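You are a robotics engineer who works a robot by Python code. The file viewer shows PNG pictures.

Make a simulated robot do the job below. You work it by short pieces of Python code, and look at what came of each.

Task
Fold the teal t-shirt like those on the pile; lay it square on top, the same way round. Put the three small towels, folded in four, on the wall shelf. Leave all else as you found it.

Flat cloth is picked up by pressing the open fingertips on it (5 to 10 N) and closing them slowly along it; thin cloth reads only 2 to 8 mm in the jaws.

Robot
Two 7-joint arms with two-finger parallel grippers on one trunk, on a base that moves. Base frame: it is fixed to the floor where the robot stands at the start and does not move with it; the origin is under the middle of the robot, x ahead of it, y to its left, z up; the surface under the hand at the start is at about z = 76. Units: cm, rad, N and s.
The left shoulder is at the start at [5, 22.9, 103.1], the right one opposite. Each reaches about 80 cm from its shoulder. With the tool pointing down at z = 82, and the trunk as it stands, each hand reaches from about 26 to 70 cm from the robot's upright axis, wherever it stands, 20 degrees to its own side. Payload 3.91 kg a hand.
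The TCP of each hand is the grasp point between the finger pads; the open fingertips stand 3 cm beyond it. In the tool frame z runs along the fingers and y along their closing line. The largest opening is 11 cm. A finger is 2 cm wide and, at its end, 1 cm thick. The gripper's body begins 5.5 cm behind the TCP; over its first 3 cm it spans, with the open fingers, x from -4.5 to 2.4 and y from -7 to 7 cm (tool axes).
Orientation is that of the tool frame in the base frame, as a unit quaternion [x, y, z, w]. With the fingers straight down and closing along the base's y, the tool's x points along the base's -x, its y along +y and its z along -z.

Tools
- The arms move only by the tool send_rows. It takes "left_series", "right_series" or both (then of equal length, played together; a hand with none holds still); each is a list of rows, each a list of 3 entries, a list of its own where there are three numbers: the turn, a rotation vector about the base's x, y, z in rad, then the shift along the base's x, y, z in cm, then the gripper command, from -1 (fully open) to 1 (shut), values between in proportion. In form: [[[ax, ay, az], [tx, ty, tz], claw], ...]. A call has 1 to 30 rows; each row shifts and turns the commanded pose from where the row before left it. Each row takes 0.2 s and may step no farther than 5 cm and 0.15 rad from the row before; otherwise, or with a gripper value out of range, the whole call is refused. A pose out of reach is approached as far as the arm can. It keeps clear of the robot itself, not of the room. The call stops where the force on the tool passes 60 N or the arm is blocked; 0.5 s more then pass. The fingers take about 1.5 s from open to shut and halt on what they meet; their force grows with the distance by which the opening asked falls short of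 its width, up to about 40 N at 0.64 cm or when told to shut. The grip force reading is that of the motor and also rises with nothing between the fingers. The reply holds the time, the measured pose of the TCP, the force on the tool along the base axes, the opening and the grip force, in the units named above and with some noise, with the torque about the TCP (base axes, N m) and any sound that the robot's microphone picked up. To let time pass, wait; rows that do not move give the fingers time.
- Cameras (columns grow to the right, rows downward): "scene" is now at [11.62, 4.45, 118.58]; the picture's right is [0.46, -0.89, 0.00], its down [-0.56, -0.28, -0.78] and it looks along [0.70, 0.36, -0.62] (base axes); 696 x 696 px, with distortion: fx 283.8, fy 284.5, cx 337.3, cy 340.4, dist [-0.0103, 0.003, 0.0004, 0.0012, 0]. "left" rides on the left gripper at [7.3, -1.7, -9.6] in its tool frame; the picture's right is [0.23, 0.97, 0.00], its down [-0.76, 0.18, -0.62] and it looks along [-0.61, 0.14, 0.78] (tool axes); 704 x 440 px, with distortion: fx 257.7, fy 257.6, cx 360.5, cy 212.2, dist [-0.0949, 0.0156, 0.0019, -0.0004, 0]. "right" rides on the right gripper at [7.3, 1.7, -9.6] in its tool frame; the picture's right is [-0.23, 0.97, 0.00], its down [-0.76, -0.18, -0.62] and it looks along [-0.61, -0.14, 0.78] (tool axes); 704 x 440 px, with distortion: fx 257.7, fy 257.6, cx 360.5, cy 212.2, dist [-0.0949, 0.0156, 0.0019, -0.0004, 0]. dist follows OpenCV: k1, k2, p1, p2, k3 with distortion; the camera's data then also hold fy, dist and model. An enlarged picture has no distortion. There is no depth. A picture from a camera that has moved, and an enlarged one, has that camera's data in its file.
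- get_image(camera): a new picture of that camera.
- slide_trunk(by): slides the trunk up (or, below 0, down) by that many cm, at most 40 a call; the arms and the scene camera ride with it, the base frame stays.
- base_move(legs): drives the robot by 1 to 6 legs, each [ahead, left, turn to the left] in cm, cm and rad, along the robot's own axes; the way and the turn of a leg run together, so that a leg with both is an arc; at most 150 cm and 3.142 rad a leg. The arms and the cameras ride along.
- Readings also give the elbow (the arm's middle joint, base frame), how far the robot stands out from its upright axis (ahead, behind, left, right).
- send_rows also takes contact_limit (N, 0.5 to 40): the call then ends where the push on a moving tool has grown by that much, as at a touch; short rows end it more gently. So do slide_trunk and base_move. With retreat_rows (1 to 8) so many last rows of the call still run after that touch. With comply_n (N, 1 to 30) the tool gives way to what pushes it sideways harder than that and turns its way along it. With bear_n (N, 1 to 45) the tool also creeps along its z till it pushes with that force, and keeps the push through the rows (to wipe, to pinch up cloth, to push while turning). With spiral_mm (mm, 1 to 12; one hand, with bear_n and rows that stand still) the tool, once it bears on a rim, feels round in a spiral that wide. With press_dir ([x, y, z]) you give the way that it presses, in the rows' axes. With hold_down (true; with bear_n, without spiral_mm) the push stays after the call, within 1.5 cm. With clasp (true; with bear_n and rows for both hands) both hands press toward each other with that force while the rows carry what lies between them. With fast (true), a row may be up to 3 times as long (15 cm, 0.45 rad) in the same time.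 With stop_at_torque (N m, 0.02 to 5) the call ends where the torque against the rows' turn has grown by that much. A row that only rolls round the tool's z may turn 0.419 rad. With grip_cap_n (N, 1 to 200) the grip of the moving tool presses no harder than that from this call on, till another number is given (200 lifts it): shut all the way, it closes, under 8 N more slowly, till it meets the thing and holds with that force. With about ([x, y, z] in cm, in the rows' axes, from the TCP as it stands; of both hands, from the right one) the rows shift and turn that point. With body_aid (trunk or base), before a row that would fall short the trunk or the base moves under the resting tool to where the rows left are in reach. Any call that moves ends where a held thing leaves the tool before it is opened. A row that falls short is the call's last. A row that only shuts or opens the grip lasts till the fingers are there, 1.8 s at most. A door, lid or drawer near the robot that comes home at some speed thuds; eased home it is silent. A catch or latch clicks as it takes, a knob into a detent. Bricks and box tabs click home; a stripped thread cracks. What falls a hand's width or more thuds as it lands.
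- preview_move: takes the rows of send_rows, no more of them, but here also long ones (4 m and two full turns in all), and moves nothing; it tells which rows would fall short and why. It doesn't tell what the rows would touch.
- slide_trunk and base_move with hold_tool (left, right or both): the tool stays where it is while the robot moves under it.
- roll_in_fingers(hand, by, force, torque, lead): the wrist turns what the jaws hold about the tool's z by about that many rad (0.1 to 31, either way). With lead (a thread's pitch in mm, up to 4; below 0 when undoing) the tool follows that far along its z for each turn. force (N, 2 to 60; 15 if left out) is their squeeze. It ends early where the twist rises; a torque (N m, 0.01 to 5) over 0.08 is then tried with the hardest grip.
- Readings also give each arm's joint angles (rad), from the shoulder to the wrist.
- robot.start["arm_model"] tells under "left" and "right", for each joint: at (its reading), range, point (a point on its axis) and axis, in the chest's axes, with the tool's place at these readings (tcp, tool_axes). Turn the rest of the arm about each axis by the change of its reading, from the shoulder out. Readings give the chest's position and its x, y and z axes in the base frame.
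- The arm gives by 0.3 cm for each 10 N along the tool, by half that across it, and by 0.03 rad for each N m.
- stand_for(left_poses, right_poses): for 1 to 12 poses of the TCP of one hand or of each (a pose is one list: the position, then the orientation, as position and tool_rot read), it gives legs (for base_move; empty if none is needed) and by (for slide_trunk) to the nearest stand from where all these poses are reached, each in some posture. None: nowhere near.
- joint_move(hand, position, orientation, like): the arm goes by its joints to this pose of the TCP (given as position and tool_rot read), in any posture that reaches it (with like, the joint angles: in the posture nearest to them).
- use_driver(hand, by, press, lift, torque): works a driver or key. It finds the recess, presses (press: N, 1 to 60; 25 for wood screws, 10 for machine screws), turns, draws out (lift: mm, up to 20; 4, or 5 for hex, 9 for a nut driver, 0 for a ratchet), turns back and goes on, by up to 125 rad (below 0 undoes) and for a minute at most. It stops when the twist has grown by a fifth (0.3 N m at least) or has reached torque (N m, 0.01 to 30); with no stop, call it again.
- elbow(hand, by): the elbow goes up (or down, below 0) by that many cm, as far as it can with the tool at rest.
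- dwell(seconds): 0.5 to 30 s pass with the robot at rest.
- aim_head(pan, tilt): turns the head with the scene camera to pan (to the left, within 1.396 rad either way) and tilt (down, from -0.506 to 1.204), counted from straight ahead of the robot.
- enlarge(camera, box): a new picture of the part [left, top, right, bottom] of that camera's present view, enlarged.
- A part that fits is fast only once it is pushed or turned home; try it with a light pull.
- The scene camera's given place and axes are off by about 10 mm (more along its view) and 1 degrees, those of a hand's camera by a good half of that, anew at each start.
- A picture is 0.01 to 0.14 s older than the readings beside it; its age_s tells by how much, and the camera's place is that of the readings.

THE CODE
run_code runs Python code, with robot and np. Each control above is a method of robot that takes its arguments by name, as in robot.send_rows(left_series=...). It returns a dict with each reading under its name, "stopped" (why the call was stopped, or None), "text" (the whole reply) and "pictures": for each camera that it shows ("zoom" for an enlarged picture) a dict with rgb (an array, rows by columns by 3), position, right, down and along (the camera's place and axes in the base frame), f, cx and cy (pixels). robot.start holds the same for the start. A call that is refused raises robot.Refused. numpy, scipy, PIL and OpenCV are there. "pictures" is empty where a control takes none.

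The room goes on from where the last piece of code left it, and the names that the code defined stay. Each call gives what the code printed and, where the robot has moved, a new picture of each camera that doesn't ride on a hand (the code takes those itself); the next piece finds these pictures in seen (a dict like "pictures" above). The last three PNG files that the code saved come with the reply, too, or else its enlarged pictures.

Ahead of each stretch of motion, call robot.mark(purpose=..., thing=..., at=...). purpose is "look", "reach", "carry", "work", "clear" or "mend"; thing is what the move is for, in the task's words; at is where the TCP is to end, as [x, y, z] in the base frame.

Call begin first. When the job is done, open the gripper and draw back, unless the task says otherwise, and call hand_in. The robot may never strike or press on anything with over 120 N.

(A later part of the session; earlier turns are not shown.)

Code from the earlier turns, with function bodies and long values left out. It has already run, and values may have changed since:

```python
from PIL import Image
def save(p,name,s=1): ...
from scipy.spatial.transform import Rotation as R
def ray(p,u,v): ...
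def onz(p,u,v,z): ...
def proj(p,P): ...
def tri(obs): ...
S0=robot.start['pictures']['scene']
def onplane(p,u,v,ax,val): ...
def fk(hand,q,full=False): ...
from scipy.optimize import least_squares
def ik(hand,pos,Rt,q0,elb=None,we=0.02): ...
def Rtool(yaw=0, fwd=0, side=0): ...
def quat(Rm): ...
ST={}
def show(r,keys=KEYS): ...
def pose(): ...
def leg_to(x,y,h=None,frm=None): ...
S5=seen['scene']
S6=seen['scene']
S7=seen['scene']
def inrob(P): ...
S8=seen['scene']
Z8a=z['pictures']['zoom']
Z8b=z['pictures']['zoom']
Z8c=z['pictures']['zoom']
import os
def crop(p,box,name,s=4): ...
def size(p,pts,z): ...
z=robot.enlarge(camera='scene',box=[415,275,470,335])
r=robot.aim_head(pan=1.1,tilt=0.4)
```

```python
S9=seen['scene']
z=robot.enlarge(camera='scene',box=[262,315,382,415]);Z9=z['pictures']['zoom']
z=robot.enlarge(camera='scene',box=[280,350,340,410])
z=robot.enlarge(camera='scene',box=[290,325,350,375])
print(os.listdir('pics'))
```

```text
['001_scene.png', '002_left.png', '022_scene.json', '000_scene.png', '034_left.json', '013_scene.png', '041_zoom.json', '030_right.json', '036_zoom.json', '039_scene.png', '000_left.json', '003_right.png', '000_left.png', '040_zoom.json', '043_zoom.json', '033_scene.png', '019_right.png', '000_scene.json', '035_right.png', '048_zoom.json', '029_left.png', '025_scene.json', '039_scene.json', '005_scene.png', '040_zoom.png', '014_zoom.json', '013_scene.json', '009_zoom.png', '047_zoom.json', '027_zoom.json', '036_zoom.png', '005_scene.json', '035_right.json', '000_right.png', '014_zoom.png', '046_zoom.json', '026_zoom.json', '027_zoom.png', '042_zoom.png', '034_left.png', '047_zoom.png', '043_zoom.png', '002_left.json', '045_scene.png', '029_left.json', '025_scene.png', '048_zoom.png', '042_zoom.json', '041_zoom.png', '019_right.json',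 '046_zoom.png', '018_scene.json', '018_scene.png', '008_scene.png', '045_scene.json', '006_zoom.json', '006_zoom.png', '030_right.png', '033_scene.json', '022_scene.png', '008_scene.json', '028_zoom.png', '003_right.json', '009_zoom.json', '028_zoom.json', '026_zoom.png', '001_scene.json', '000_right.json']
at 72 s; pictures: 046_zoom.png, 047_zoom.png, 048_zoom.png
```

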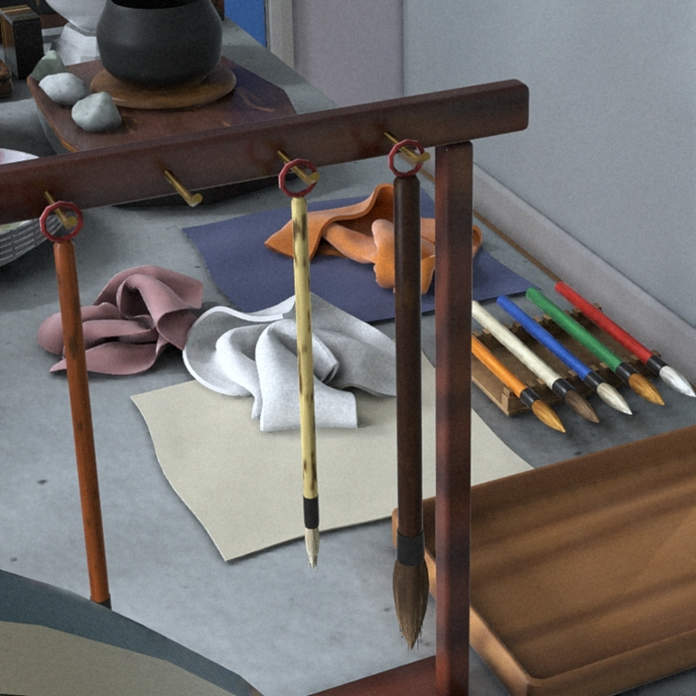

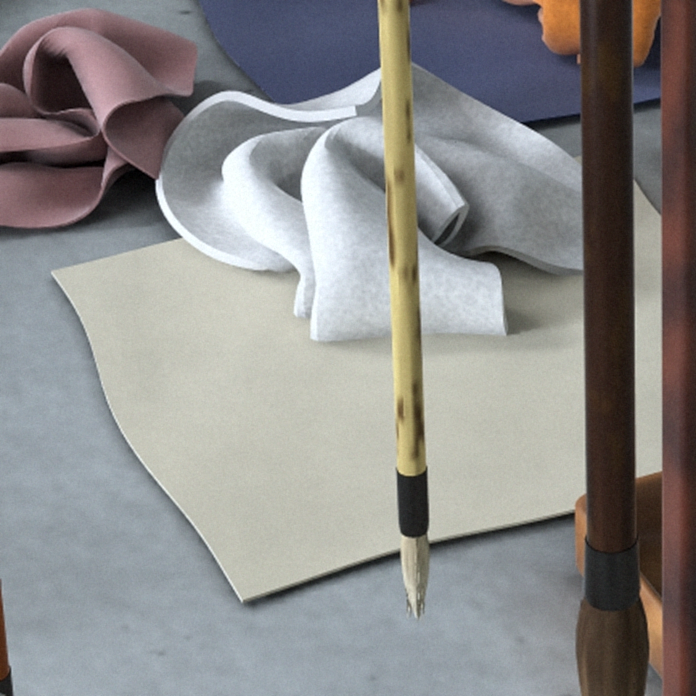

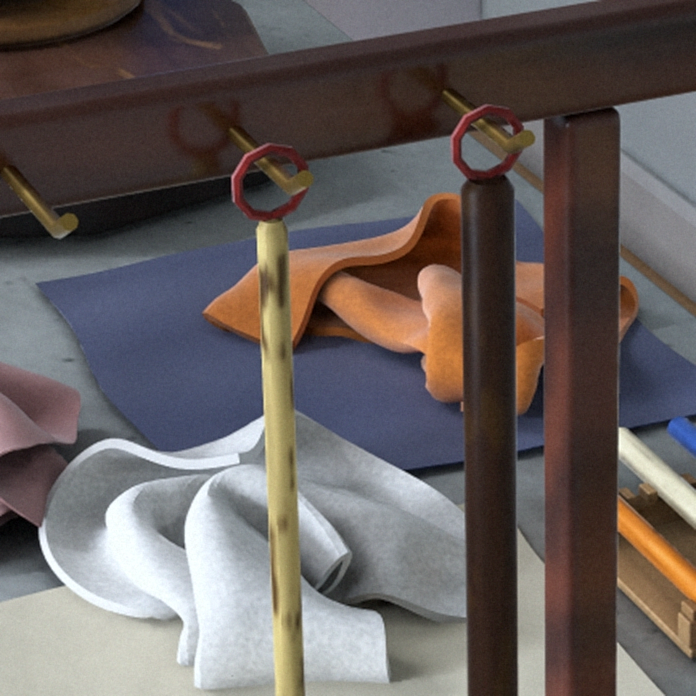

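```python
sh=dict(neckN=(76,365),neckF=(108,303),shN=(95,421),shF=(176,255),slN1=(142,511),slN2=(276,466),apN=(266,443),slF1=(266,203),slF2=(341,227),apF=(328,245),hemF=(587,248),hemN=(592,443))
for k,v in sh.items(): print(k,onz(Z8a,*v,80.5))
print('pile top');size(Z8b,[(155,204),(460,197),(528,412),(195,418)],85)
print('pile bottom');size(Z8b,[(198,458),(522,462)],80.5)
print('table',onz(Z8a,0,572,80),onz(Z8a,690,580,80),onz(Z8a,155,166,80),onz(Z8a,2,440,80))
print('stand top near',tri([(S9,352,320),(S0,284,113)]),tri([(S9,352,320),(S0,238,113)]))
print('stand base',onz(S9,352,444,76),onz(S8,53,440,76),onz(S7,83,312,76),onz(S7,45,324,76),onz(S7,77,275,76))
print('gray table corner',onz(S9,468,444,76),onz(S8,183,342,76))
```

```text
neckN [  3.87 107.59  80.5 ]
neckF [ -7.64 107.51  80.5 ]
shN [ 12.93 111.83  80.5 ]
shF [-17.84 112.02  80.5 ]
slN1 [ 25.45 119.02  80.5 ]
slN2 [ 19.3  128.74  80.5 ]
apN [ 16.03 127.35  80.5 ]
slF1 [-30.41 119.4   80.5 ]
slF2 [-24.57 128.64  80.5 ]
apF [-20.32 127.78  80.5 ]
hemF [-20.   155.51  80.5 ]
hemN [ 15.67 155.23  80.5 ]
pile top
[[9.4, 158.4], [8.4, 176.7], [29.2, 176.6], [29.9, 159.5]] [18.3, 20.8, 17.1, 20.5]
pile bottom
[[27.6, 160.2], [27.8, 177.5]] [17.3, 17.3]
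table [ 32.39 109.77  80.  ] [ 32.64 162.27  80.  ] [-41.36 104.11  80.  ] [ 15.18 104.26  80.  ]
stand top near (array([ 54.29,  40.43, 113.11]), [7.222319432959944, 7.2223194329599485]) (array([ 61.41,  54.7 , 115.7 ]), [4.637082144929885, 4.63708214492989])
stand base [69.28 76.95 76.  ] [68.93 79.95 76.  ] [100.46  81.51  76.  ] [100.44  69.73  76.  ] [65.62 81.61 76.  ]
gray table corner [34.12 94.41 76.  ] [33.32 98.06 76.  ]
at 72 s; pictures: none, as the robot has not moved
```

```python
from scipy.interpolate import PchipInterpolator
from scipy.spatial.transform import Slerp
GR={'left':-1.,'right':-1.}
def cl(op): return float(np.clip(1-op/5.5,-1,1))
def P(h): return np.array(ST[h+'_position'],float)
def RM(h): return R.from_quat(ST[h+'_tool_rot']).as_matrix()
def plan(wps,v=3.0,w=0.12,ease=True,start=None):
    """wps: {hand:[(pos,R,claw),...]} same count per hand; None keeps the last value. v: cm/row (scalar or per segment)."""
    K={}
    for h,l in wps.items():
        k=[(P(h),RM(h),GR[h])] if start is None else [start[h]]
        for p,Rm,g in l:
            k.append((k[-1][0] if p is None else np.array(p,float),k[-1][1] if Rm is None else Rm,k[-1][2] if g is None else g))
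        K[h]=k
    n=len(next(iter(K.values())))-1
    vs=np.broadcast_to(v,(n,))
    T=[0]
    for i in range(n):
        d=max(max(np.linalg.norm(k[i+1][0]-k[i][0])/vs[i],R.from_matrix(k[i+1][1]@k[i][1].T).magnitude()/w,abs(k[i+1][2]-k[i][2])/0.3) for k in K.values())
        T.append(T[-1]+max(d,0.5))
    T=np.array(T);N=int(np.ceil(T[-1]))+(1 if ease else 0)
    while True:
        wt=np.ones(N)
        if ease and N>=3: wt[0]=wt[-1]=0.5
        ts=np.r_[0,np.cumsum(wt)]/wt.sum()*T[-1];ts[-1]=T[-1]
        out={};ok=True
        for h,k in K.items():
            ps=np.array([a[0] for a in k])
            pp=PchipInterpolator(T,ps)(ts) if n>1 else ps[0]+np.outer(ts/T[-1],ps[1]-ps[0])
            rr=Slerp(T,R.from_matrix([a[1] for a in k]))(ts);gg=np.interp(ts,T,[a[2] for a in k])
            rows=[[(rr[i+1]*rr[i].inv()).as_rotvec().tolist(),(pp[i+1]-pp[i]).tolist(),float(gg[i+1])] for i in range(N)]
            if any(np.linalg.norm(a[0])>0.148 or np.linalg.norm(a[1])>4.9 for a in rows): ok=False
            out[h]=rows
        if ok: return out
        N+=1
SHORT=['time_s','stopped','left_position','left_force','left_opening','left_elbow','right_position','right_force','right_opening','right_elbow']
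def send(rows,quiet=False,**kw):
    N=len(next(iter(rows.values())))
    for i in range(0,N,30):
        r=robot.send_rows(**{h+'_series':a[i:i+30] for h,a in rows.items()},**kw)
        for h,a in rows.items(): GR[h]=a[i:i+30][-1][2]
        if quiet: ST.update({k:v for k,v in r.items() if k!='pictures'})
        else: show(r,SHORT)
        if r['stopped']:
            print('STOPPED',r['stopped']);break
    return r
def prev(rows):
    N=len(next(iter(rows.values())));k=int(np.ceil(N/30));out={}
    for h,a in rows.items():
        b=[]
        for i in range(0,N,k):
            rot=R.identity();t=np.zeros(3)
            for x in a[i:i+k]: rot=R.from_rotvec(x[0])*rot;t+=x[1]
            b.append([rot.as_rotvec().tolist(),t.tolist(),x[2]])
        out[h+'_series']=b
    t=robot.preview_move(**out)['text'];print('preview',N,'rows:',t);return t.startswith('every row')
def go(wps,v=3.0,w=0.12,check=True,**kw):
    rows=plan(wps,v,w)
    if check and not prev(rows): raise RuntimeError('not in reach')
    return send(rows,**kw)
def rob(a,l,z):
    p=pose();c,s=np.cos(p[2]),np.sin(p[2]);return np.array([p[0]+c*a-s*l,p[1]+s*a+c*l,z])
PI=np.pi
rows=plan({'left':[(rob(33,22,96),Rtool(PI/2),cl(4.5))],'right':[(rob(33,-22,96),Rtool(3*PI/2),cl(4.5))]})
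prev(rows)
```

```text
preview 15 rows: every row is in reach
at 72 s; pictures: scene
```

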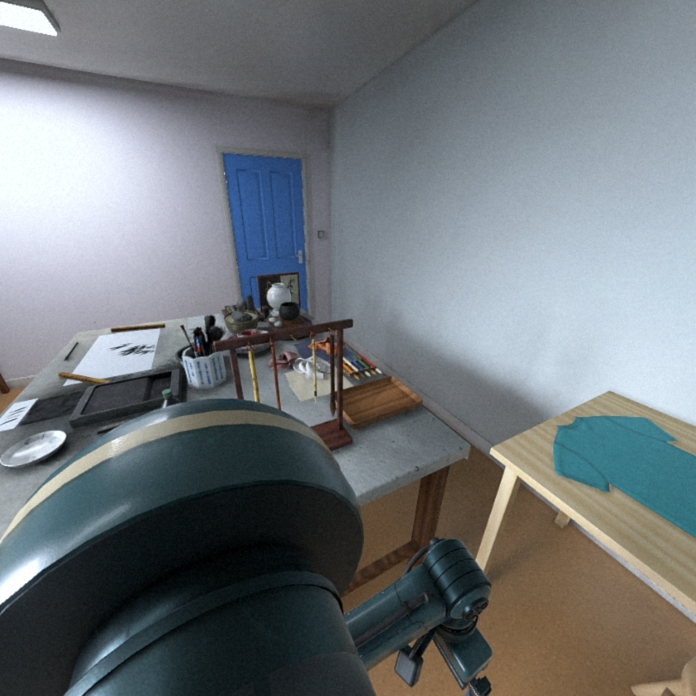

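```python
robot.mark(purpose="reach", thing="the teal t-shirt", at=[29,115,96])
r=send(rows);print(r['stands out'],r['left_joint angles'],r['right_joint angles'])
if r['stopped'] is None and r['stands out'][2]<55 and abs(P('left')[2]-96)<1:
    robot.aim_head(pan=0.0,tilt=0.9)
    r=robot.base_move(legs=[leg_to(62,138,PI)]);show(r)
```

```text
time_s 75.2 | stopped None | left_position [82.12, 129.7, 96.0] | left_force [0.0, 0.3, 0.1] | left_opening 4.38 | left_elbow [100.11, 107.09, 106.79] | right_position [81.7, 173.58, 95.99] | right_force [-0.1, 0.0, -0.3] | right_opening 4.44 | right_elbow [100.0, 196.0, 107.01] | {"left joints allow a turn about the tool's z of": [2.618, -3.665], "right joints allow a turn about the tool's z of": [3.665, -2.443]}
[39.0, 30.0, 51.0, 52.0] [0.391, 0.794, -0.67, 2.232, 0.918, -1.892, -0.616] [0.351, 0.819, -0.618, 2.238, 0.918, -1.883, -0.628]
time_s 80.2 | stopped None | left_position [28.39, 115.3, 96.02] | left_tool_rot [0.707, -0.707, 0.002, -0.001] | left_force [-0.1, 0.3, 0.3] | left_opening 4.38 | left_joint angles [0.391, 0.792, -0.668, 2.231, 0.918, -1.892, -0.616] | left_elbow [46.29, 92.71, 106.81] | right_position [28.04, 159.2, 96.0] | right_tool_rot [0.709, 0.705, 0.001, -0.001] | right_force [0.3, 0.4, 0.1] | right_opening 4.44 | right_joint angles [0.347, 0.819, -0.616, 2.241, 0.918, -1.883, -0.625] | right_elbow [46.31, 181.6, 107.0] | robot x, y, heading [60.82, 136.82, -3.13] | stands out [39.0, 30.0, 51.0, 52.0] | chest position [60.92, 137.0, 127.13] | head pan, tilt [0.002, 0.901] | {}
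at 80 s; pictures: scene
```

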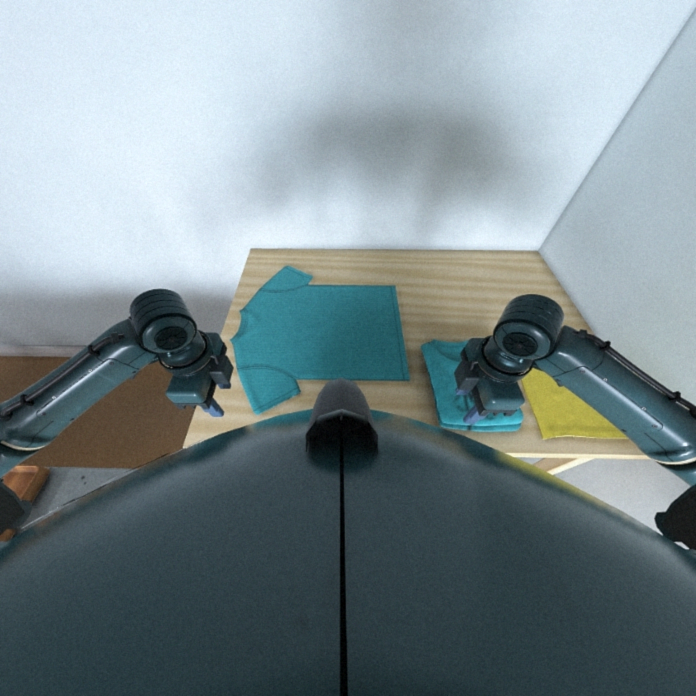

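```python
S10=seen['scene']
def cam(h,name=None,s=1.5):
    p=robot.get_image(camera=h)['pictures'][h]
    if name: save(p,name,s)
    return p
def zoom(box,c='scene',name=None):
    p=robot.enlarge(camera=c,box=[int(b) for b in box])['pictures']['zoom']
    if name: save(p,name)
    return p
L10=cam('left','l.png');R10=cam('right','r.png');Z10=zoom([215,230,435,450],name='z.png')
```

```text
at 80 s; pictures: l.png, r.png, z.png
```

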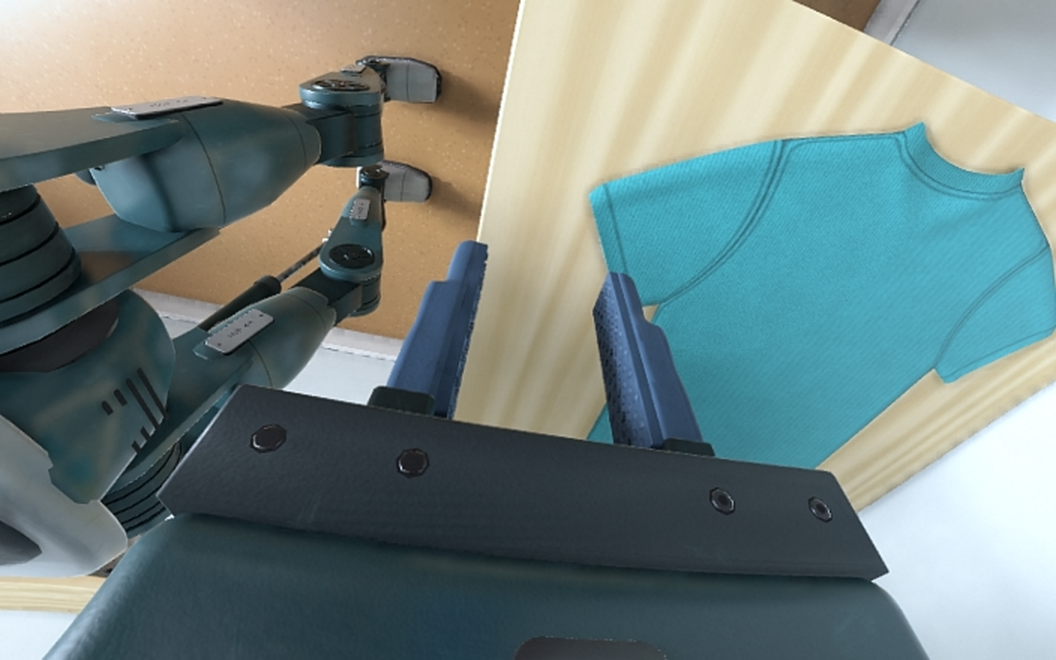

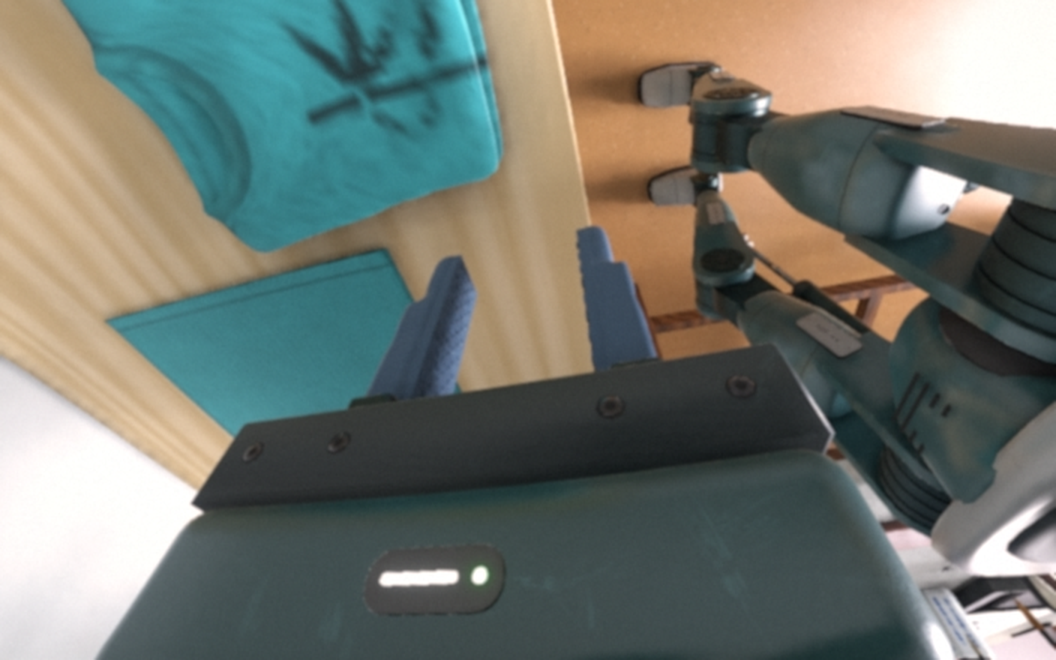

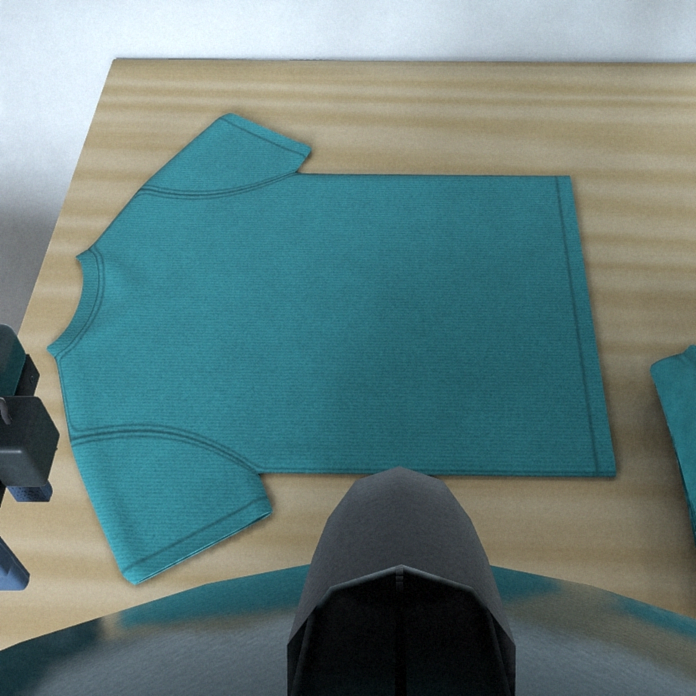

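```python
def L(u,v,s=1.5): return ((u+.5)/s-.5,(v+.5)/s-.5)
z10=dict(neckN=(47,349),neckF=(76,257),shN=(71,438),shF=(143,187),slN1=(135,585),slN2=(272,512),apN=(260,473),slF1=(231,113),slF2=(311,152),apF=(298,172),hemF=(570,176),hemN=(616,476))
l10=dict(neckN=(922,122),neckF=(1024,167),shN=(781,139),slN1=(590,192),slF2=(946,382),apN=(660,305))
r10=dict(hemN=(385,248),hemF=(106,322))
for k,v in z10.items():
    s=f"{k:6s} z10 {onz(Z10,*v,80.5)} z8 {onz(Z8a,*sh[k],80.5)} tri {tri([(Z10,*v),(Z8a,*sh[k])])[0]}"
    if k in l10: X,e=tri([(Z10,*v),(L10,*L(*l10[k]))]);s+=f" L {onz(L10,*L(*l10[k]),80.5)} tri {X} {e[0]:.2f}"
    if k in r10: X,e=tri([(Z10,*v),(R10,*L(*r10[k]))]);s+=f" R {onz(R10,*L(*r10[k]),80.5)} tri {X} {e[0]:.2f}"
    print(s)
print('table edge L',onz(L10,*L(519,2),80),onz(L10,*L(478,240),80),'R',onz(R10,*L(553,2),80),onz(R10,*L(590,225),80))
# fingertip check
for h,p in(('left',L10),('right',R10)):
    op=ST[h+'_opening']
    pts=[P(h)+RM(h)@np.array([x,s*(op/2+t),3]) for s in(-1,1) for t in (0,1) for x in(-1,1)]
    print(h,(proj(p,pts)*1.5).round().tolist())
    print('  scene',proj(S10,pts).round().tolist())
zz=zoom([170,350,250,430],name='zl.png');ZL=zz;zz=zoom([440,360,520,440],name='zr.png');ZR=zz
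```

```text
neckN  z10 [  2.23 107.06  80.5 ] z8 [  3.87 107.59  80.5 ] tri [  0.65 106.11  78.5 ] L [  5.61 106.11  80.5 ] tri [ -0.2  105.41  75.9 ] 0.99
neckF  z10 [ -8.73 107.03  80.5 ] z8 [ -7.64 107.51  80.5 ] tri [-10.01 106.48  79.18] L [ -4.24 106.27  80.5 ] tri [-12.25 105.44  75.69] 0.95
shN    z10 [ 11.2  111.21  80.5 ] z8 [ 12.93 111.83  80.5 ] tri [  9.85 110.39  78.39] L [ 14.22 109.8   80.5 ] tri [ 10.61 110.09  77.2 ] 1.28
shF    z10 [-18.52 111.51  80.5 ] z8 [-17.84 112.02  80.5 ] tri [-19.51 111.31  79.65]
slN1   z10 [ 23.44 118.62  80.5 ] z8 [ 25.45 119.02  80.5 ] tri [ 22.38 117.81  78.05] L [ 24.96 116.2   80.5 ] tri [ 23.36 117.53  77.78] 1.08
slN2   z10 [ 17.55 127.79  80.5 ] z8 [ 19.3  128.74  80.5 ] tri [ 16.27 127.68  78.22]
apN    z10 [ 14.2  126.55  80.5 ] z8 [ 16.03 127.35  80.5 ] tri [ 12.8  126.3   78.18] L [ 16.61 123.81  80.5 ] tri [ 13.75 126.08  77.54] 1.11
slF1   z10 [-30.57 118.86  80.5 ] z8 [-30.41 119.4   80.5 ] tri [-31.17 118.98  80.11]
slF2   z10 [-24.15 127.96  80.5 ] z8 [-24.57 128.64  80.5 ] tri [-24.28 128.32  80.53] L [-18.47 125.79  80.5 ] tri [-26.5  128.07  77.38] 1.04
apF    z10 [-20.99 126.85  80.5 ] z8 [-20.32 127.78  80.5 ] tri [-22.57 126.99  79.28]
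hemF   z10 [-20.72 154.42  80.5 ] z8 [-20.   155.51  80.5 ] tri [-23.14 155.32  78.7 ] R [-14.79 156.33  80.5 ] tri [-23.91 154.87  76.48] 1.10
hemN   z10 [ 14.12 154.    80.5 ] z8 [ 15.67 155.23  80.5 ] tri [ 12.52 155.05  78.07] R [ 15.44 156.24  80.5 ] tri [ 12.96 154.82  77.36] 0.60
table edge L [ 31.63 107.    80.  ] [ 31.76 121.68  80.  ] R [ 30.68 167.62  80.  ] [ 30.4 154.2  80. ]
left [[481.0, 277.0], [489.0, 231.0], [455.0, 273.0], [461.0, 225.0], [590.0, 298.0], [607.0, 256.0], [614.0, 303.0], [632.0, 261.0]]
  scene [[221.0, 424.0], [209.0, 424.0], [219.0, 430.0], [207.0, 430.0], [227.0, 401.0], [216.0, 401.0], [228.0, 396.0], [218.0, 396.0]]
right [[493.0, 297.0], [477.0, 255.0], [470.0, 302.0], [452.0, 260.0], [603.0, 276.0], [596.0, 230.0], [629.0, 271.0], [624.0, 224.0]]
  scene [[456.0, 402.0], [467.0, 402.0], [455.0, 397.0], [465.0, 397.0], [462.0, 425.0], [474.0, 426.0], [464.0, 431.0], [475.0, 431.0]]
at 80 s; pictures: zl.png, zr.png
```

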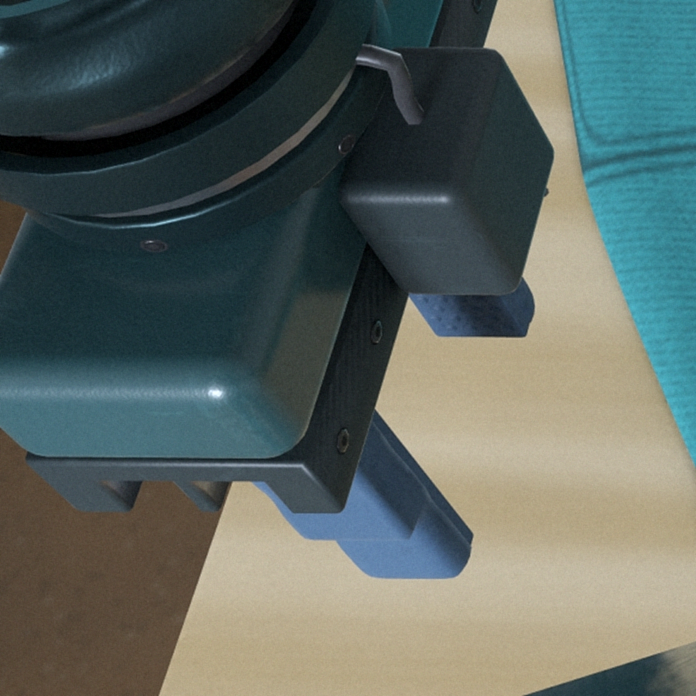

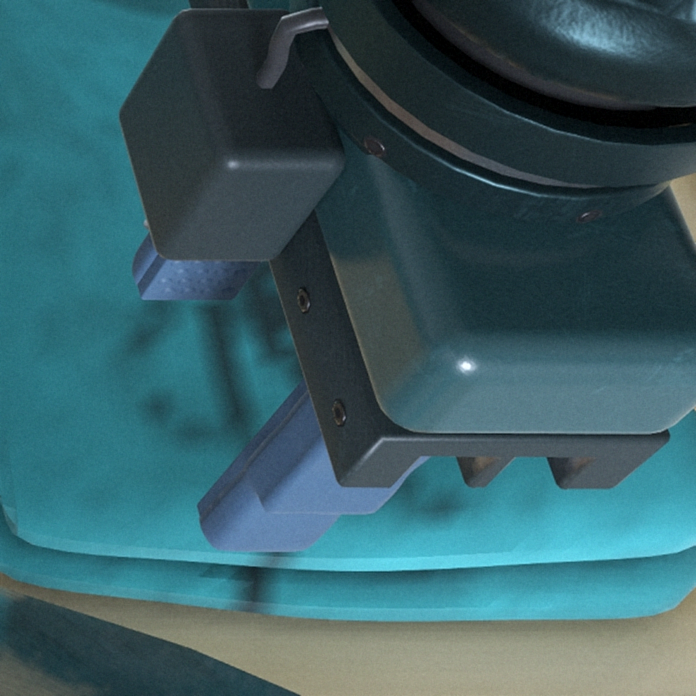

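```python
ZLf=zoom([280,130,450,236],'left','zl.png');ZRf=zoom([270,125,440,231],'right','zr.png')
print(ZLf['rgb'].shape,{k:v for k,v in ZLf.items() if k!='rgb'})
print({k:v for k,v in L10.items() if k!='rgb'})
```

```text
(442, 704, 3) {'position': array([ 30.13, 108.03, 105.59]), 'right': array([-0.97, -0.23, -0.  ]), 'down': array([-0.18,  0.76,  0.62]), 'along': array([-0.14,  0.6 , -0.78]), 'f': 1044.1, 'cx': 332.7, 'cy': 342.6, 'age_s': 0.039}
{'position': array([ 30.13, 108.03, 105.59]), 'right': array([-0.97, -0.23, -0.  ]), 'down': array([-0.18,  0.76,  0.62]), 'along': array([-0.14,  0.6 , -0.78]), 'f': 257.7, 'cx': 360.5, 'cy': 212.2, 'fy': 257.6, 'dist': array([-0.09,  0.02,  0.  , -0.  ,  0.  ]), 'model': 'radial', 'age_s': 0.039}
at 80 s; pictures: zl.png, zr.png
```

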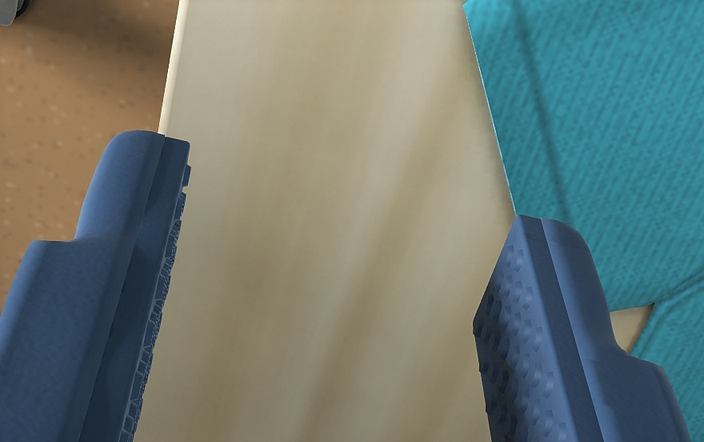

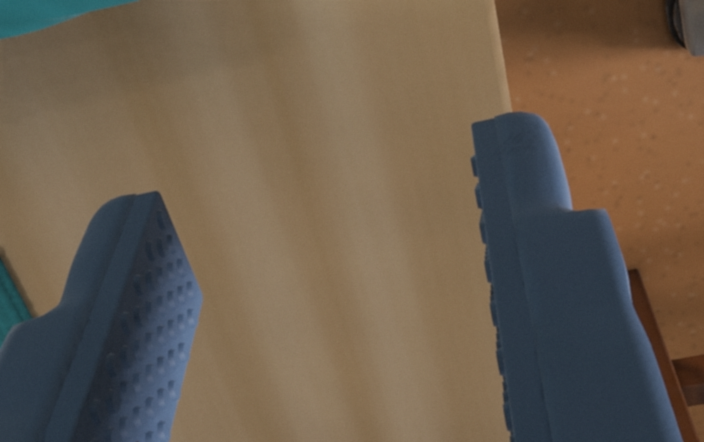

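```python
def corr(p,c):
    B=np.stack([p['right'],p['down'],p['along']],1).astype(float)
    q=dict(p);q['position']=np.array(p['position'])+B@c[:3]
    B2=B@R.from_rotvec(c[3:6]).as_matrix();q['right'],q['down'],q['along']=B2.T
    return q
OBS=[]   # (picture, camname, group, pointkey, (u,v), sigma px)
FIX={}   # known points
PTS={}   # key -> (init xyz, height above table or None)
def tip(h,x,s,t=0): return P(h)+RM(h)@np.array([x,s*(ST[h+'_opening']/2+t),3])
FIX['l1']=(tip('left',.9,-1),'L10');FIX['l2']=(tip('left',.9,1),'L10');FIX['l3']=(tip('left',-.9,1),'L10')
FIX['r1']=(tip('right',.9,-1),'R10');FIX['r2']=(tip('right',-.9,-1),'R10');FIX['r3']=(tip('right',.9,1),'R10')
OBS+=[(ZLf,'left','L10','l1',(190,142),4),(ZLf,'left','L10','l2',(517,215),4),(ZLf,'left','L10','l3',(474,322),4)]
OBS+=[(ZRf,'right','R10','r1',(159,191),4),(ZRf,'right','R10','r2',(202,294),4),(ZRf,'right','R10','r3',(472,123),4)]
OBS+=[(ZL,'scene',None,'l2',(438,337),3),(ZL,'scene',None,'l3',(527,337),3),(ZR,'scene',None,'r2',(142,299),3),(ZR,'scene',None,'r1',(237,299),3)]
for k,v in z10.items():
    PTS[k]=(onz(Z10,*v,78.3),0.4 if not k.startswith('neck') else None)
    OBS.append((Z10,'scene',None,k,v,2));OBS.append((Z8a,'scene','S8',k,sh[k],2))
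    if k in l10: OBS.append((L10,'left','L10',k,L(*l10[k]),1.5))
    if k in r10: OBS.append((R10,'right','R10',k,L(*r10[k]),1.5))
ZT_PRIOR=(78.,3.)
def BA(verbose=True):
    global CC,ZT,PX
    cams=['scene','left','right'];gr=sorted({o[2] for o in OBS if o[2]});ks=list(PTS)
    x0=np.r_[np.zeros(18),ZT_PRIOR[0],np.zeros(6*len(gr)),np.concatenate([PTS[k][0] for k in ks])]
    def un(x):
        return {c:x[6*i:6*i+6] for i,c in enumerate(cams)},x[18],{g:x[19+6*i:25+6*i] for i,g in enumerate(gr)},{k:x[19+6*len(gr)+3*i:22+6*len(gr)+3*i] for i,k in enumerate(ks)}
    def f(x,parts=False):
        C,zt,G,X=un(x);e=[]
        for p,c,g,k,uv,s in OBS:
            q=corr(p,C[c])
            if k in FIX:
                pt=FIX[k][0]+(G[FIX[k][1]][:3] if FIX[k][1]!=g else 0)
            else: pt=X[k]
            if g and not(k in FIX and FIX[k][1]==g):
                q['position']=q['position']+G[g][:3];Rg=R.from_rotvec(G[g][3:]).as_matrix()
                for a in('right','down','along'): q[a]=Rg@q[a]
            e+=list((proj(q,pt)[0]-uv)/s)
        if parts: return np.array(e).reshape(-1,2)
        e+=list(C['scene']/[.6,.6,1,.012,.012,.012])
        for c in cams[1:]: e+=list(C[c]/[.4,.4,.6,.008,.008,.008])
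        e.append((zt-ZT_PRIOR[0])/ZT_PRIOR[1])
        for g in gr: e+=list(G[g]/([.25,.25,.25,.005,.005,.005] if g[0] in 'LR' else [.3,.3,.1,.002,.002,.004]))
        for k in ks:
            if PTS[k][1] is not None: e.append((X[k][2]-zt-PTS[k][1])/0.15)
        return np.array(e)
    s=least_squares(f,x0,loss='soft_l1',x_scale='jac');CC,ZT,G,PX=un(s.x)
    if verbose:
        with np.printoptions(precision=3):
            print('ZT',ZT);[print(c,CC[c]) for c in cams];[print(g,G[g]) for g in gr]
        print('res',[(o[3],o[1],round(float(np.linalg.norm(a)),1)) for o,a in zip(OBS,f(s.x,True)) if np.linalg.norm(a)>1.2])
    return G
G=BA()
for k in z10: print(k,PX[k])
```

```text
ZT 75.88448143759553
scene [-0.117  0.512 -0.395 -0.02  -0.004 -0.003]
left [-0.105 -0.406  0.33   0.008  0.006 -0.01 ]
right [ 0.712  0.141 -0.24   0.001 -0.002  0.001]
L10 [-0.469  0.017  0.105 -0.002  0.001  0.004]
R10 [ 0.168  0.002 -0.087  0.002  0.001 -0.001]
S8 [-0.258 -0.06   0.017 -0.001  0.001  0.001]
res [('l3', 'scene', 1.4), ('r2', 'scene', 2.1), ('r1', 'scene', 1.2), ('shN', 'scene', 1.3), ('shN', 'left', 1.3), ('slF2', 'scene', 1.4)]
neckN [  1.69 104.98  76.16]
neckF [ -9.59 105.04  76.25]
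shN [ 11.32 109.44  76.3 ]
shF [-19.67 109.77  76.28]
slN1 [ 23.83 117.    76.25]
slN2 [ 17.61 126.95  76.28]
apN [ 14.13 125.55  76.25]
slF1 [-32.03 117.47  76.29]
slF2 [-25.67 127.01  76.32]
apF [-22.26 125.92  76.27]
hemF [-22.02 154.61  76.28]
hemN [ 13.85 154.57  76.32]
at 80 s; pictures: none, as the robot has not moved
```

```python
RL=Rtool(PI/2);RR=Rtool(3*PI/2)
robot.mark(purpose="reach", thing="the teal t-shirt's near sleeve and hem corner", at=[20.3,119.3,82.5])
r=go({'left':[([20.3,119.3,82.5],RL,cl(4.6))],'right':[([15,153.5,90],RR,cl(4.6)),([12.1,152.3,82.5],RR,cl(4.6))][1:]})
L11=cam('left','l.png');R11=cam('right','r.png')
```

```text
preview 9 rows: every row is in reach
time_s 82.6 | stopped None | left_position [20.23, 119.28, 82.46] | left_force [0.0, 0.2, 0.3] | left_opening 4.38 | left_elbow [42.39, 99.09, 103.58] | right_position [12.06, 152.25, 82.45] | right_force [0.1, 0.1, -0.1] | right_opening 4.44 | right_elbow [36.2, 169.87, 105.01] | {"left joints allow a turn about the tool's z of": [2.443, -3.316], "right joints allow a turn about the tool's z of": [4.189, -2.269]}
at 83 s; pictures: scene, l.png, r.png
```

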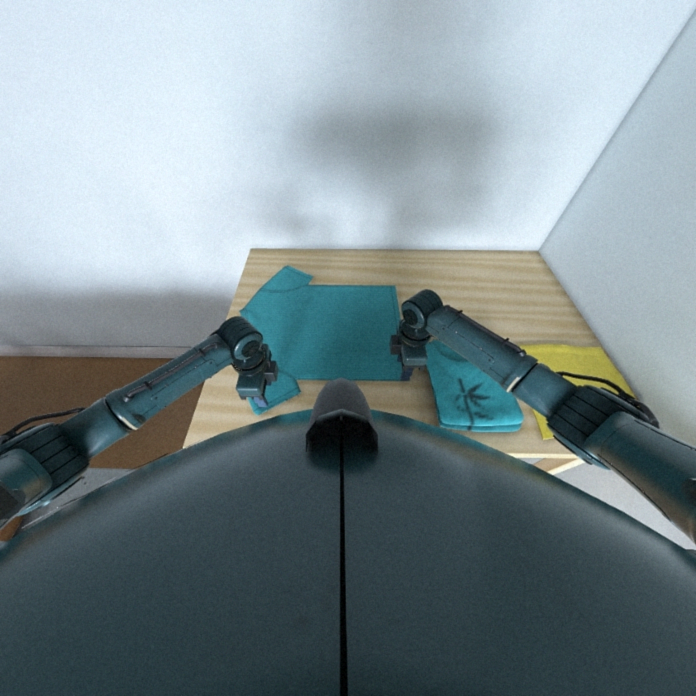

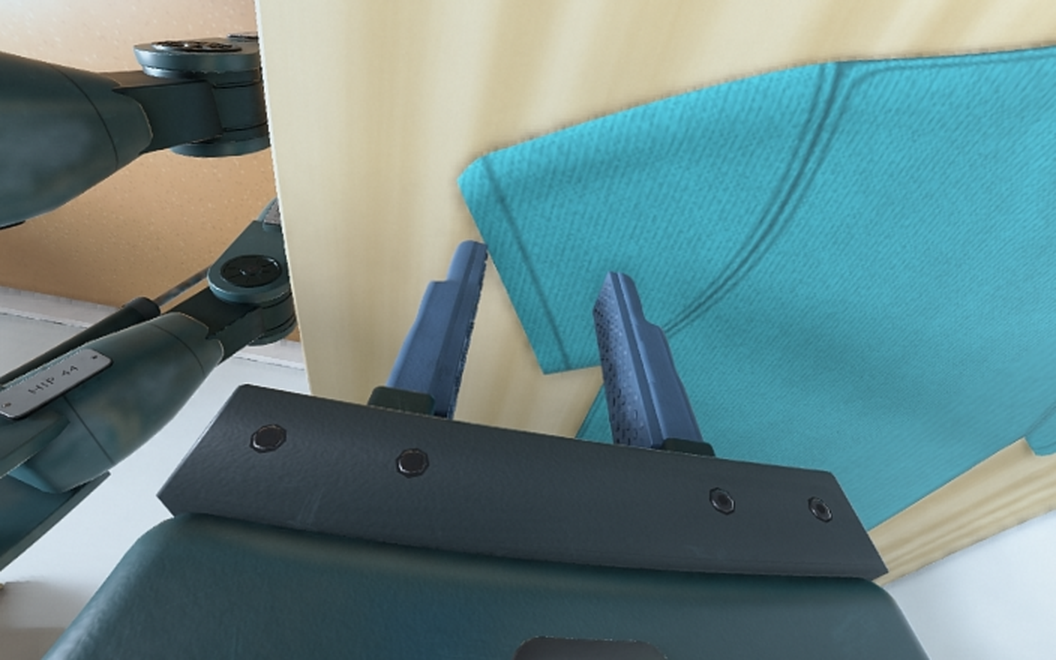

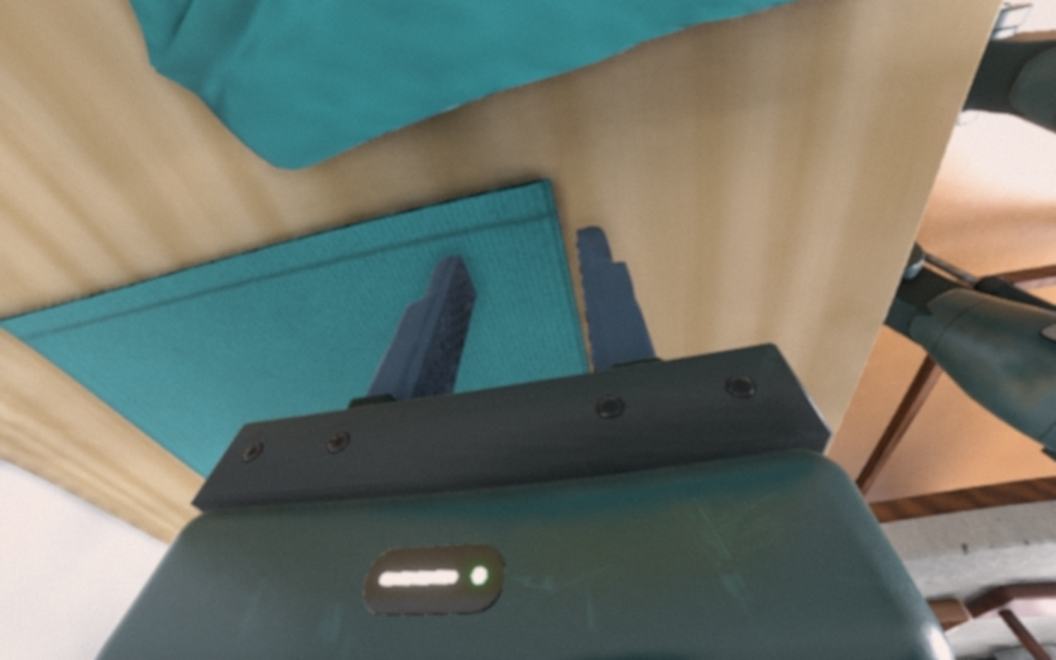

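```python
OBS+=[(L11,'left','L11','slN1',L(458,180),2),(L11,'left','L11','slN2',L(542,373),1.5),(L11,'left','L11','shN',L(836,62),2),(R11,'right','R11','hemN',L(550,179),1.5),(R11,'right','R11','hemF',L(-2,322),2)]
G=BA()
for k in z10: print(k,PX[k])
def C(p,c='scene'): return corr(p,CC[c])
print('L', onz(C(L11,'left'),*L(458,180),ZT+.4),onz(C(L11,'left'),*L(542,373),ZT+.4),'R',onz(C(R11,'right'),*L(550,179),ZT+.4),onz(C(R11,'right'),*L(585,370),ZT+.4))
```

```text
ZT 75.91046572669792
scene [-0.148  0.639 -0.216 -0.02  -0.004 -0.007]
left [-0.102 -0.429  0.295  0.006  0.006 -0.012]
right [ 0.712  0.146 -0.306  0.001 -0.001 -0.002]
L10 [-0.327  0.117  0.044 -0.001  0.     0.004]
L11 [-0.264 -0.253  0.07  -0.001  0.002  0.001]
R10 [ 0.141 -0.041 -0.128  0.001 -0.    -0.001]
R11 [0.24  0.162 0.027 0.001 0.001 0.002]
S8 [-0.402 -0.056  0.02  -0.001  0.001  0.001]
res [('l3', 'scene', 1.3), ('r2', 'scene', 2.1), ('shN', 'scene', 1.7), ('slN1', 'scene', 1.6), ('slF2', 'scene', 1.4)]
neckN [  1.93 105.07  76.12]
neckF [ -9.3  105.11  76.22]
shN [ 11.63 109.56  76.31]
shF [-19.29 109.82  76.31]
slN1 [ 23.95 117.2   76.27]
slN2 [ 17.92 127.04  76.36]
apN [ 14.3  125.61  76.28]
slF1 [-31.66 117.44  76.31]
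slF2 [-25.36 126.96  76.35]
apF [-21.97 125.88  76.3 ]
hemF [-21.94 154.51  76.28]
hemN [ 13.8  154.47  76.33]
L [ 24.18 117.49  76.31] [ 18.31 127.28  76.31] R [ 13.53 154.26  76.31] [ 13.14 142.66  76.31]
at 83 s; pictures: none, as the robot has not moved
```

```python
robot.mark(purpose="reach", thing="the teal t-shirt's near sleeve and hem corner", at=[21.3,119.5,79.2])
r=go({'left':[([21.3,119.5,80.3],RL,None)],'right':[([11.7,152.3,80.3],RR,None)]},v=1.2,check=False,quiet=True)
def still(hands,n,g=None): return {h:[[[0,0,0],[0,0,0],GR[h] if g is None else g]]*n for h in hands}
r=send(still(['left','right'],5),bear_n=7);print(r['text'])
L12=cam('left','l.png');R12=cam('right','r.png')
```

```text
time_s 85.2 | stopped None | left_position [21.29, 119.49, 79.33] | left_force [0.5, 0.0, 7.1] | left_opening 4.4 | left_elbow [43.31, 99.6, 102.8] | right_position [11.64, 152.34, 79.5] | right_force [1.2, 0.9, 7.5] | right_opening 4.42 | right_elbow [36.11, 168.61, 104.61] | {'left_mean force': [-0.06, 0.2, 1.71], 'right_mean force': [0.48, 0.33, 3.0], "left joints allow a turn about the tool's z of": [2.443, -3.316], "right joints allow a turn about the tool's z of": [4.363, -2.269]}
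time_s: 85.2
left_position: [21.29, 119.49, 79.33]
left_tool_rot: [0.708, -0.707, -0.001, 0.001]
left_force: [0.5, 0.0, 7.1]
left_mean force: [-0.06, 0.2, 1.71]
left_wrist_torque: [-0.09, -0.11, -0.01]
left_opening: 4.4
left_gripper_force: 1.1
left_joint angles: [0.449, 0.531, -0.941, 1.588, 0.67, -1.47, -0.792]
left_elbow: [43.31, 99.6, 102.8]
right_position: [11.64, 152.34, 79.5]
right_tool_rot: [0.707, 0.708, -0.001, -0.001]
right_force: [1.2, 0.9, 7.5]
right_mean force: [0.48, 0.33, 3.0]
right_wrist_torque: [0.02, 0.2, -0.02]
right_opening: 4.42
right_gripper_force: 0.1
right_joint angles: [0.668, 0.347, -0.951, 1.171, 0.73, -1.414, -0.942]
right_elbow: [36.11, 168.61, 104.61]
left joints allow a turn about the tool's z of: [2.443, -3.316]
right joints allow a turn about the tool's z of: [4.363, -2.269]
trunk travel left (down, up): [-49.1, 1.2]
robot x, y, heading: [60.77, 136.81, -3.13]
stands out: [54.0, 30.0, 45.0, 39.0]
chest position: [60.99, 136.98, 127.17]
chest axes: [[-0.9999, -0.0114, 0.0013], [0.0114, -0.9999, 0.0001], [0.0013, 0.0001, 1.0]]
head pan, tilt: [0.002, 0.901]
at 85 s; pictures: scene, l.png, r.png
```

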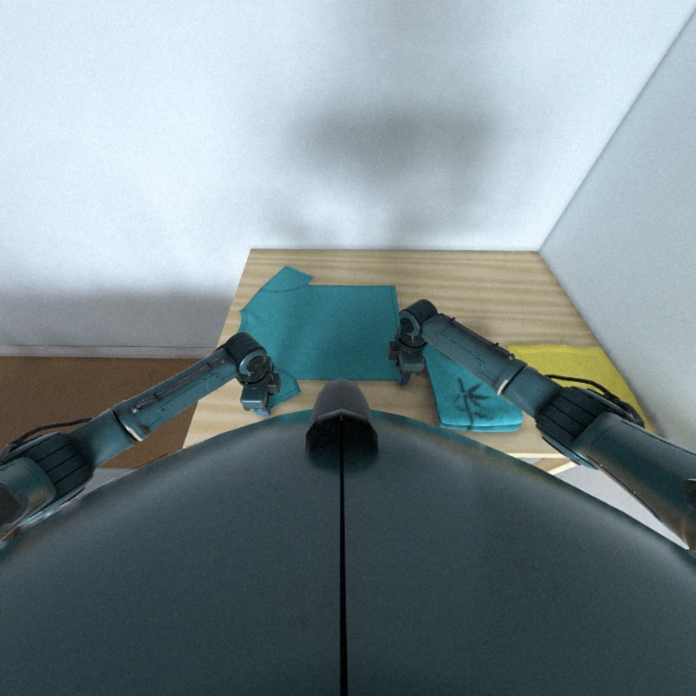

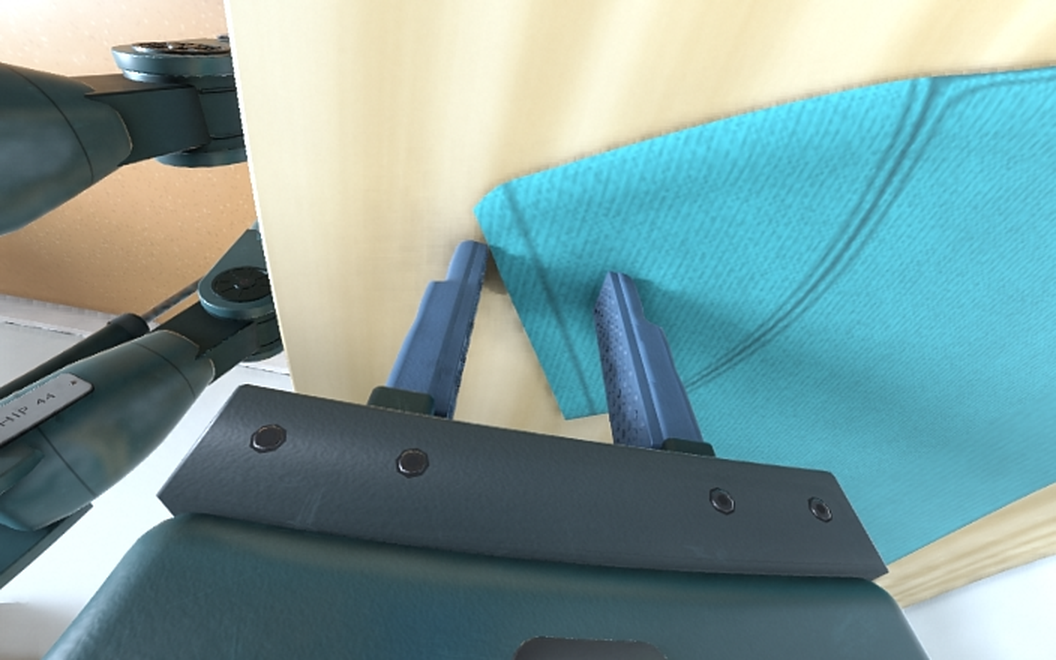

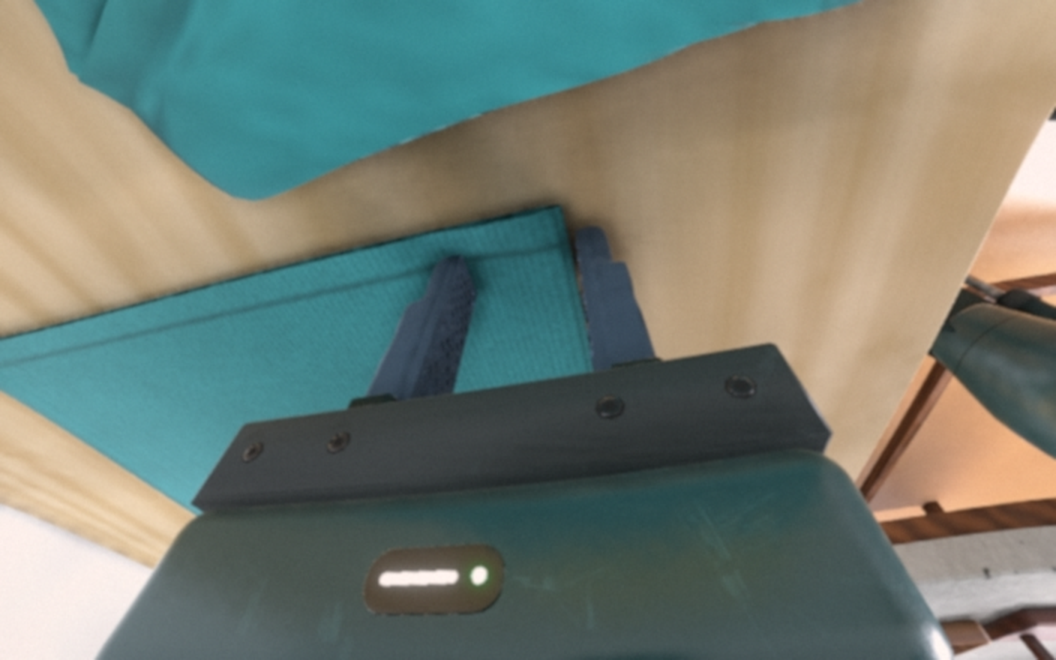

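```python
def closing(hands,op0,shift=None,step=0.45):
    ops=list(np.arange(op0-step,1.25,-step))+[0.7,0,0,0]
    out={}
    for h in hands:
        rows=[];last=op0
        for o in ops:
            d=np.zeros(3) if shift is None else np.array(shift[h],float)*(last-o)/op0
            rows.append([[0,0,0],d.tolist(),cl(o)]);last=o
        out[h]=rows
    return out
robot.mark(purpose="work", thing="the teal t-shirt (pinch the near side)", at=[21.3,119.5,79.3])
r=send(closing(['left','right'],4.5),bear_n=7);print(r['left_gripper_force'],r['right_gripper_force'])
L13=cam('left','l.png');R13=cam('right','r.png')
```

```text
time_s 89.4 | stopped None | left_position [21.24, 119.53, 79.33] | left_force [-0.5, 1.1, 5.8] | left_opening 0.29 | left_elbow [43.3, 99.49, 102.81] | right_position [11.54, 152.3, 79.51] | right_force [-0.6, -0.6, 7.9] | right_opening 0.34 | right_elbow [36.09, 168.51, 104.6] | {'left_mean force': [0.07, 0.17, 6.95], 'right_mean force': [-1.34, 0.09, 6.94], "left joints allow a turn about the tool's z of": [2.443, -3.316], "right joints allow a turn about the tool's z of": [4.363, -2.269]}
40.0 34.6
at 89 s; pictures: scene, l.png, r.png
```

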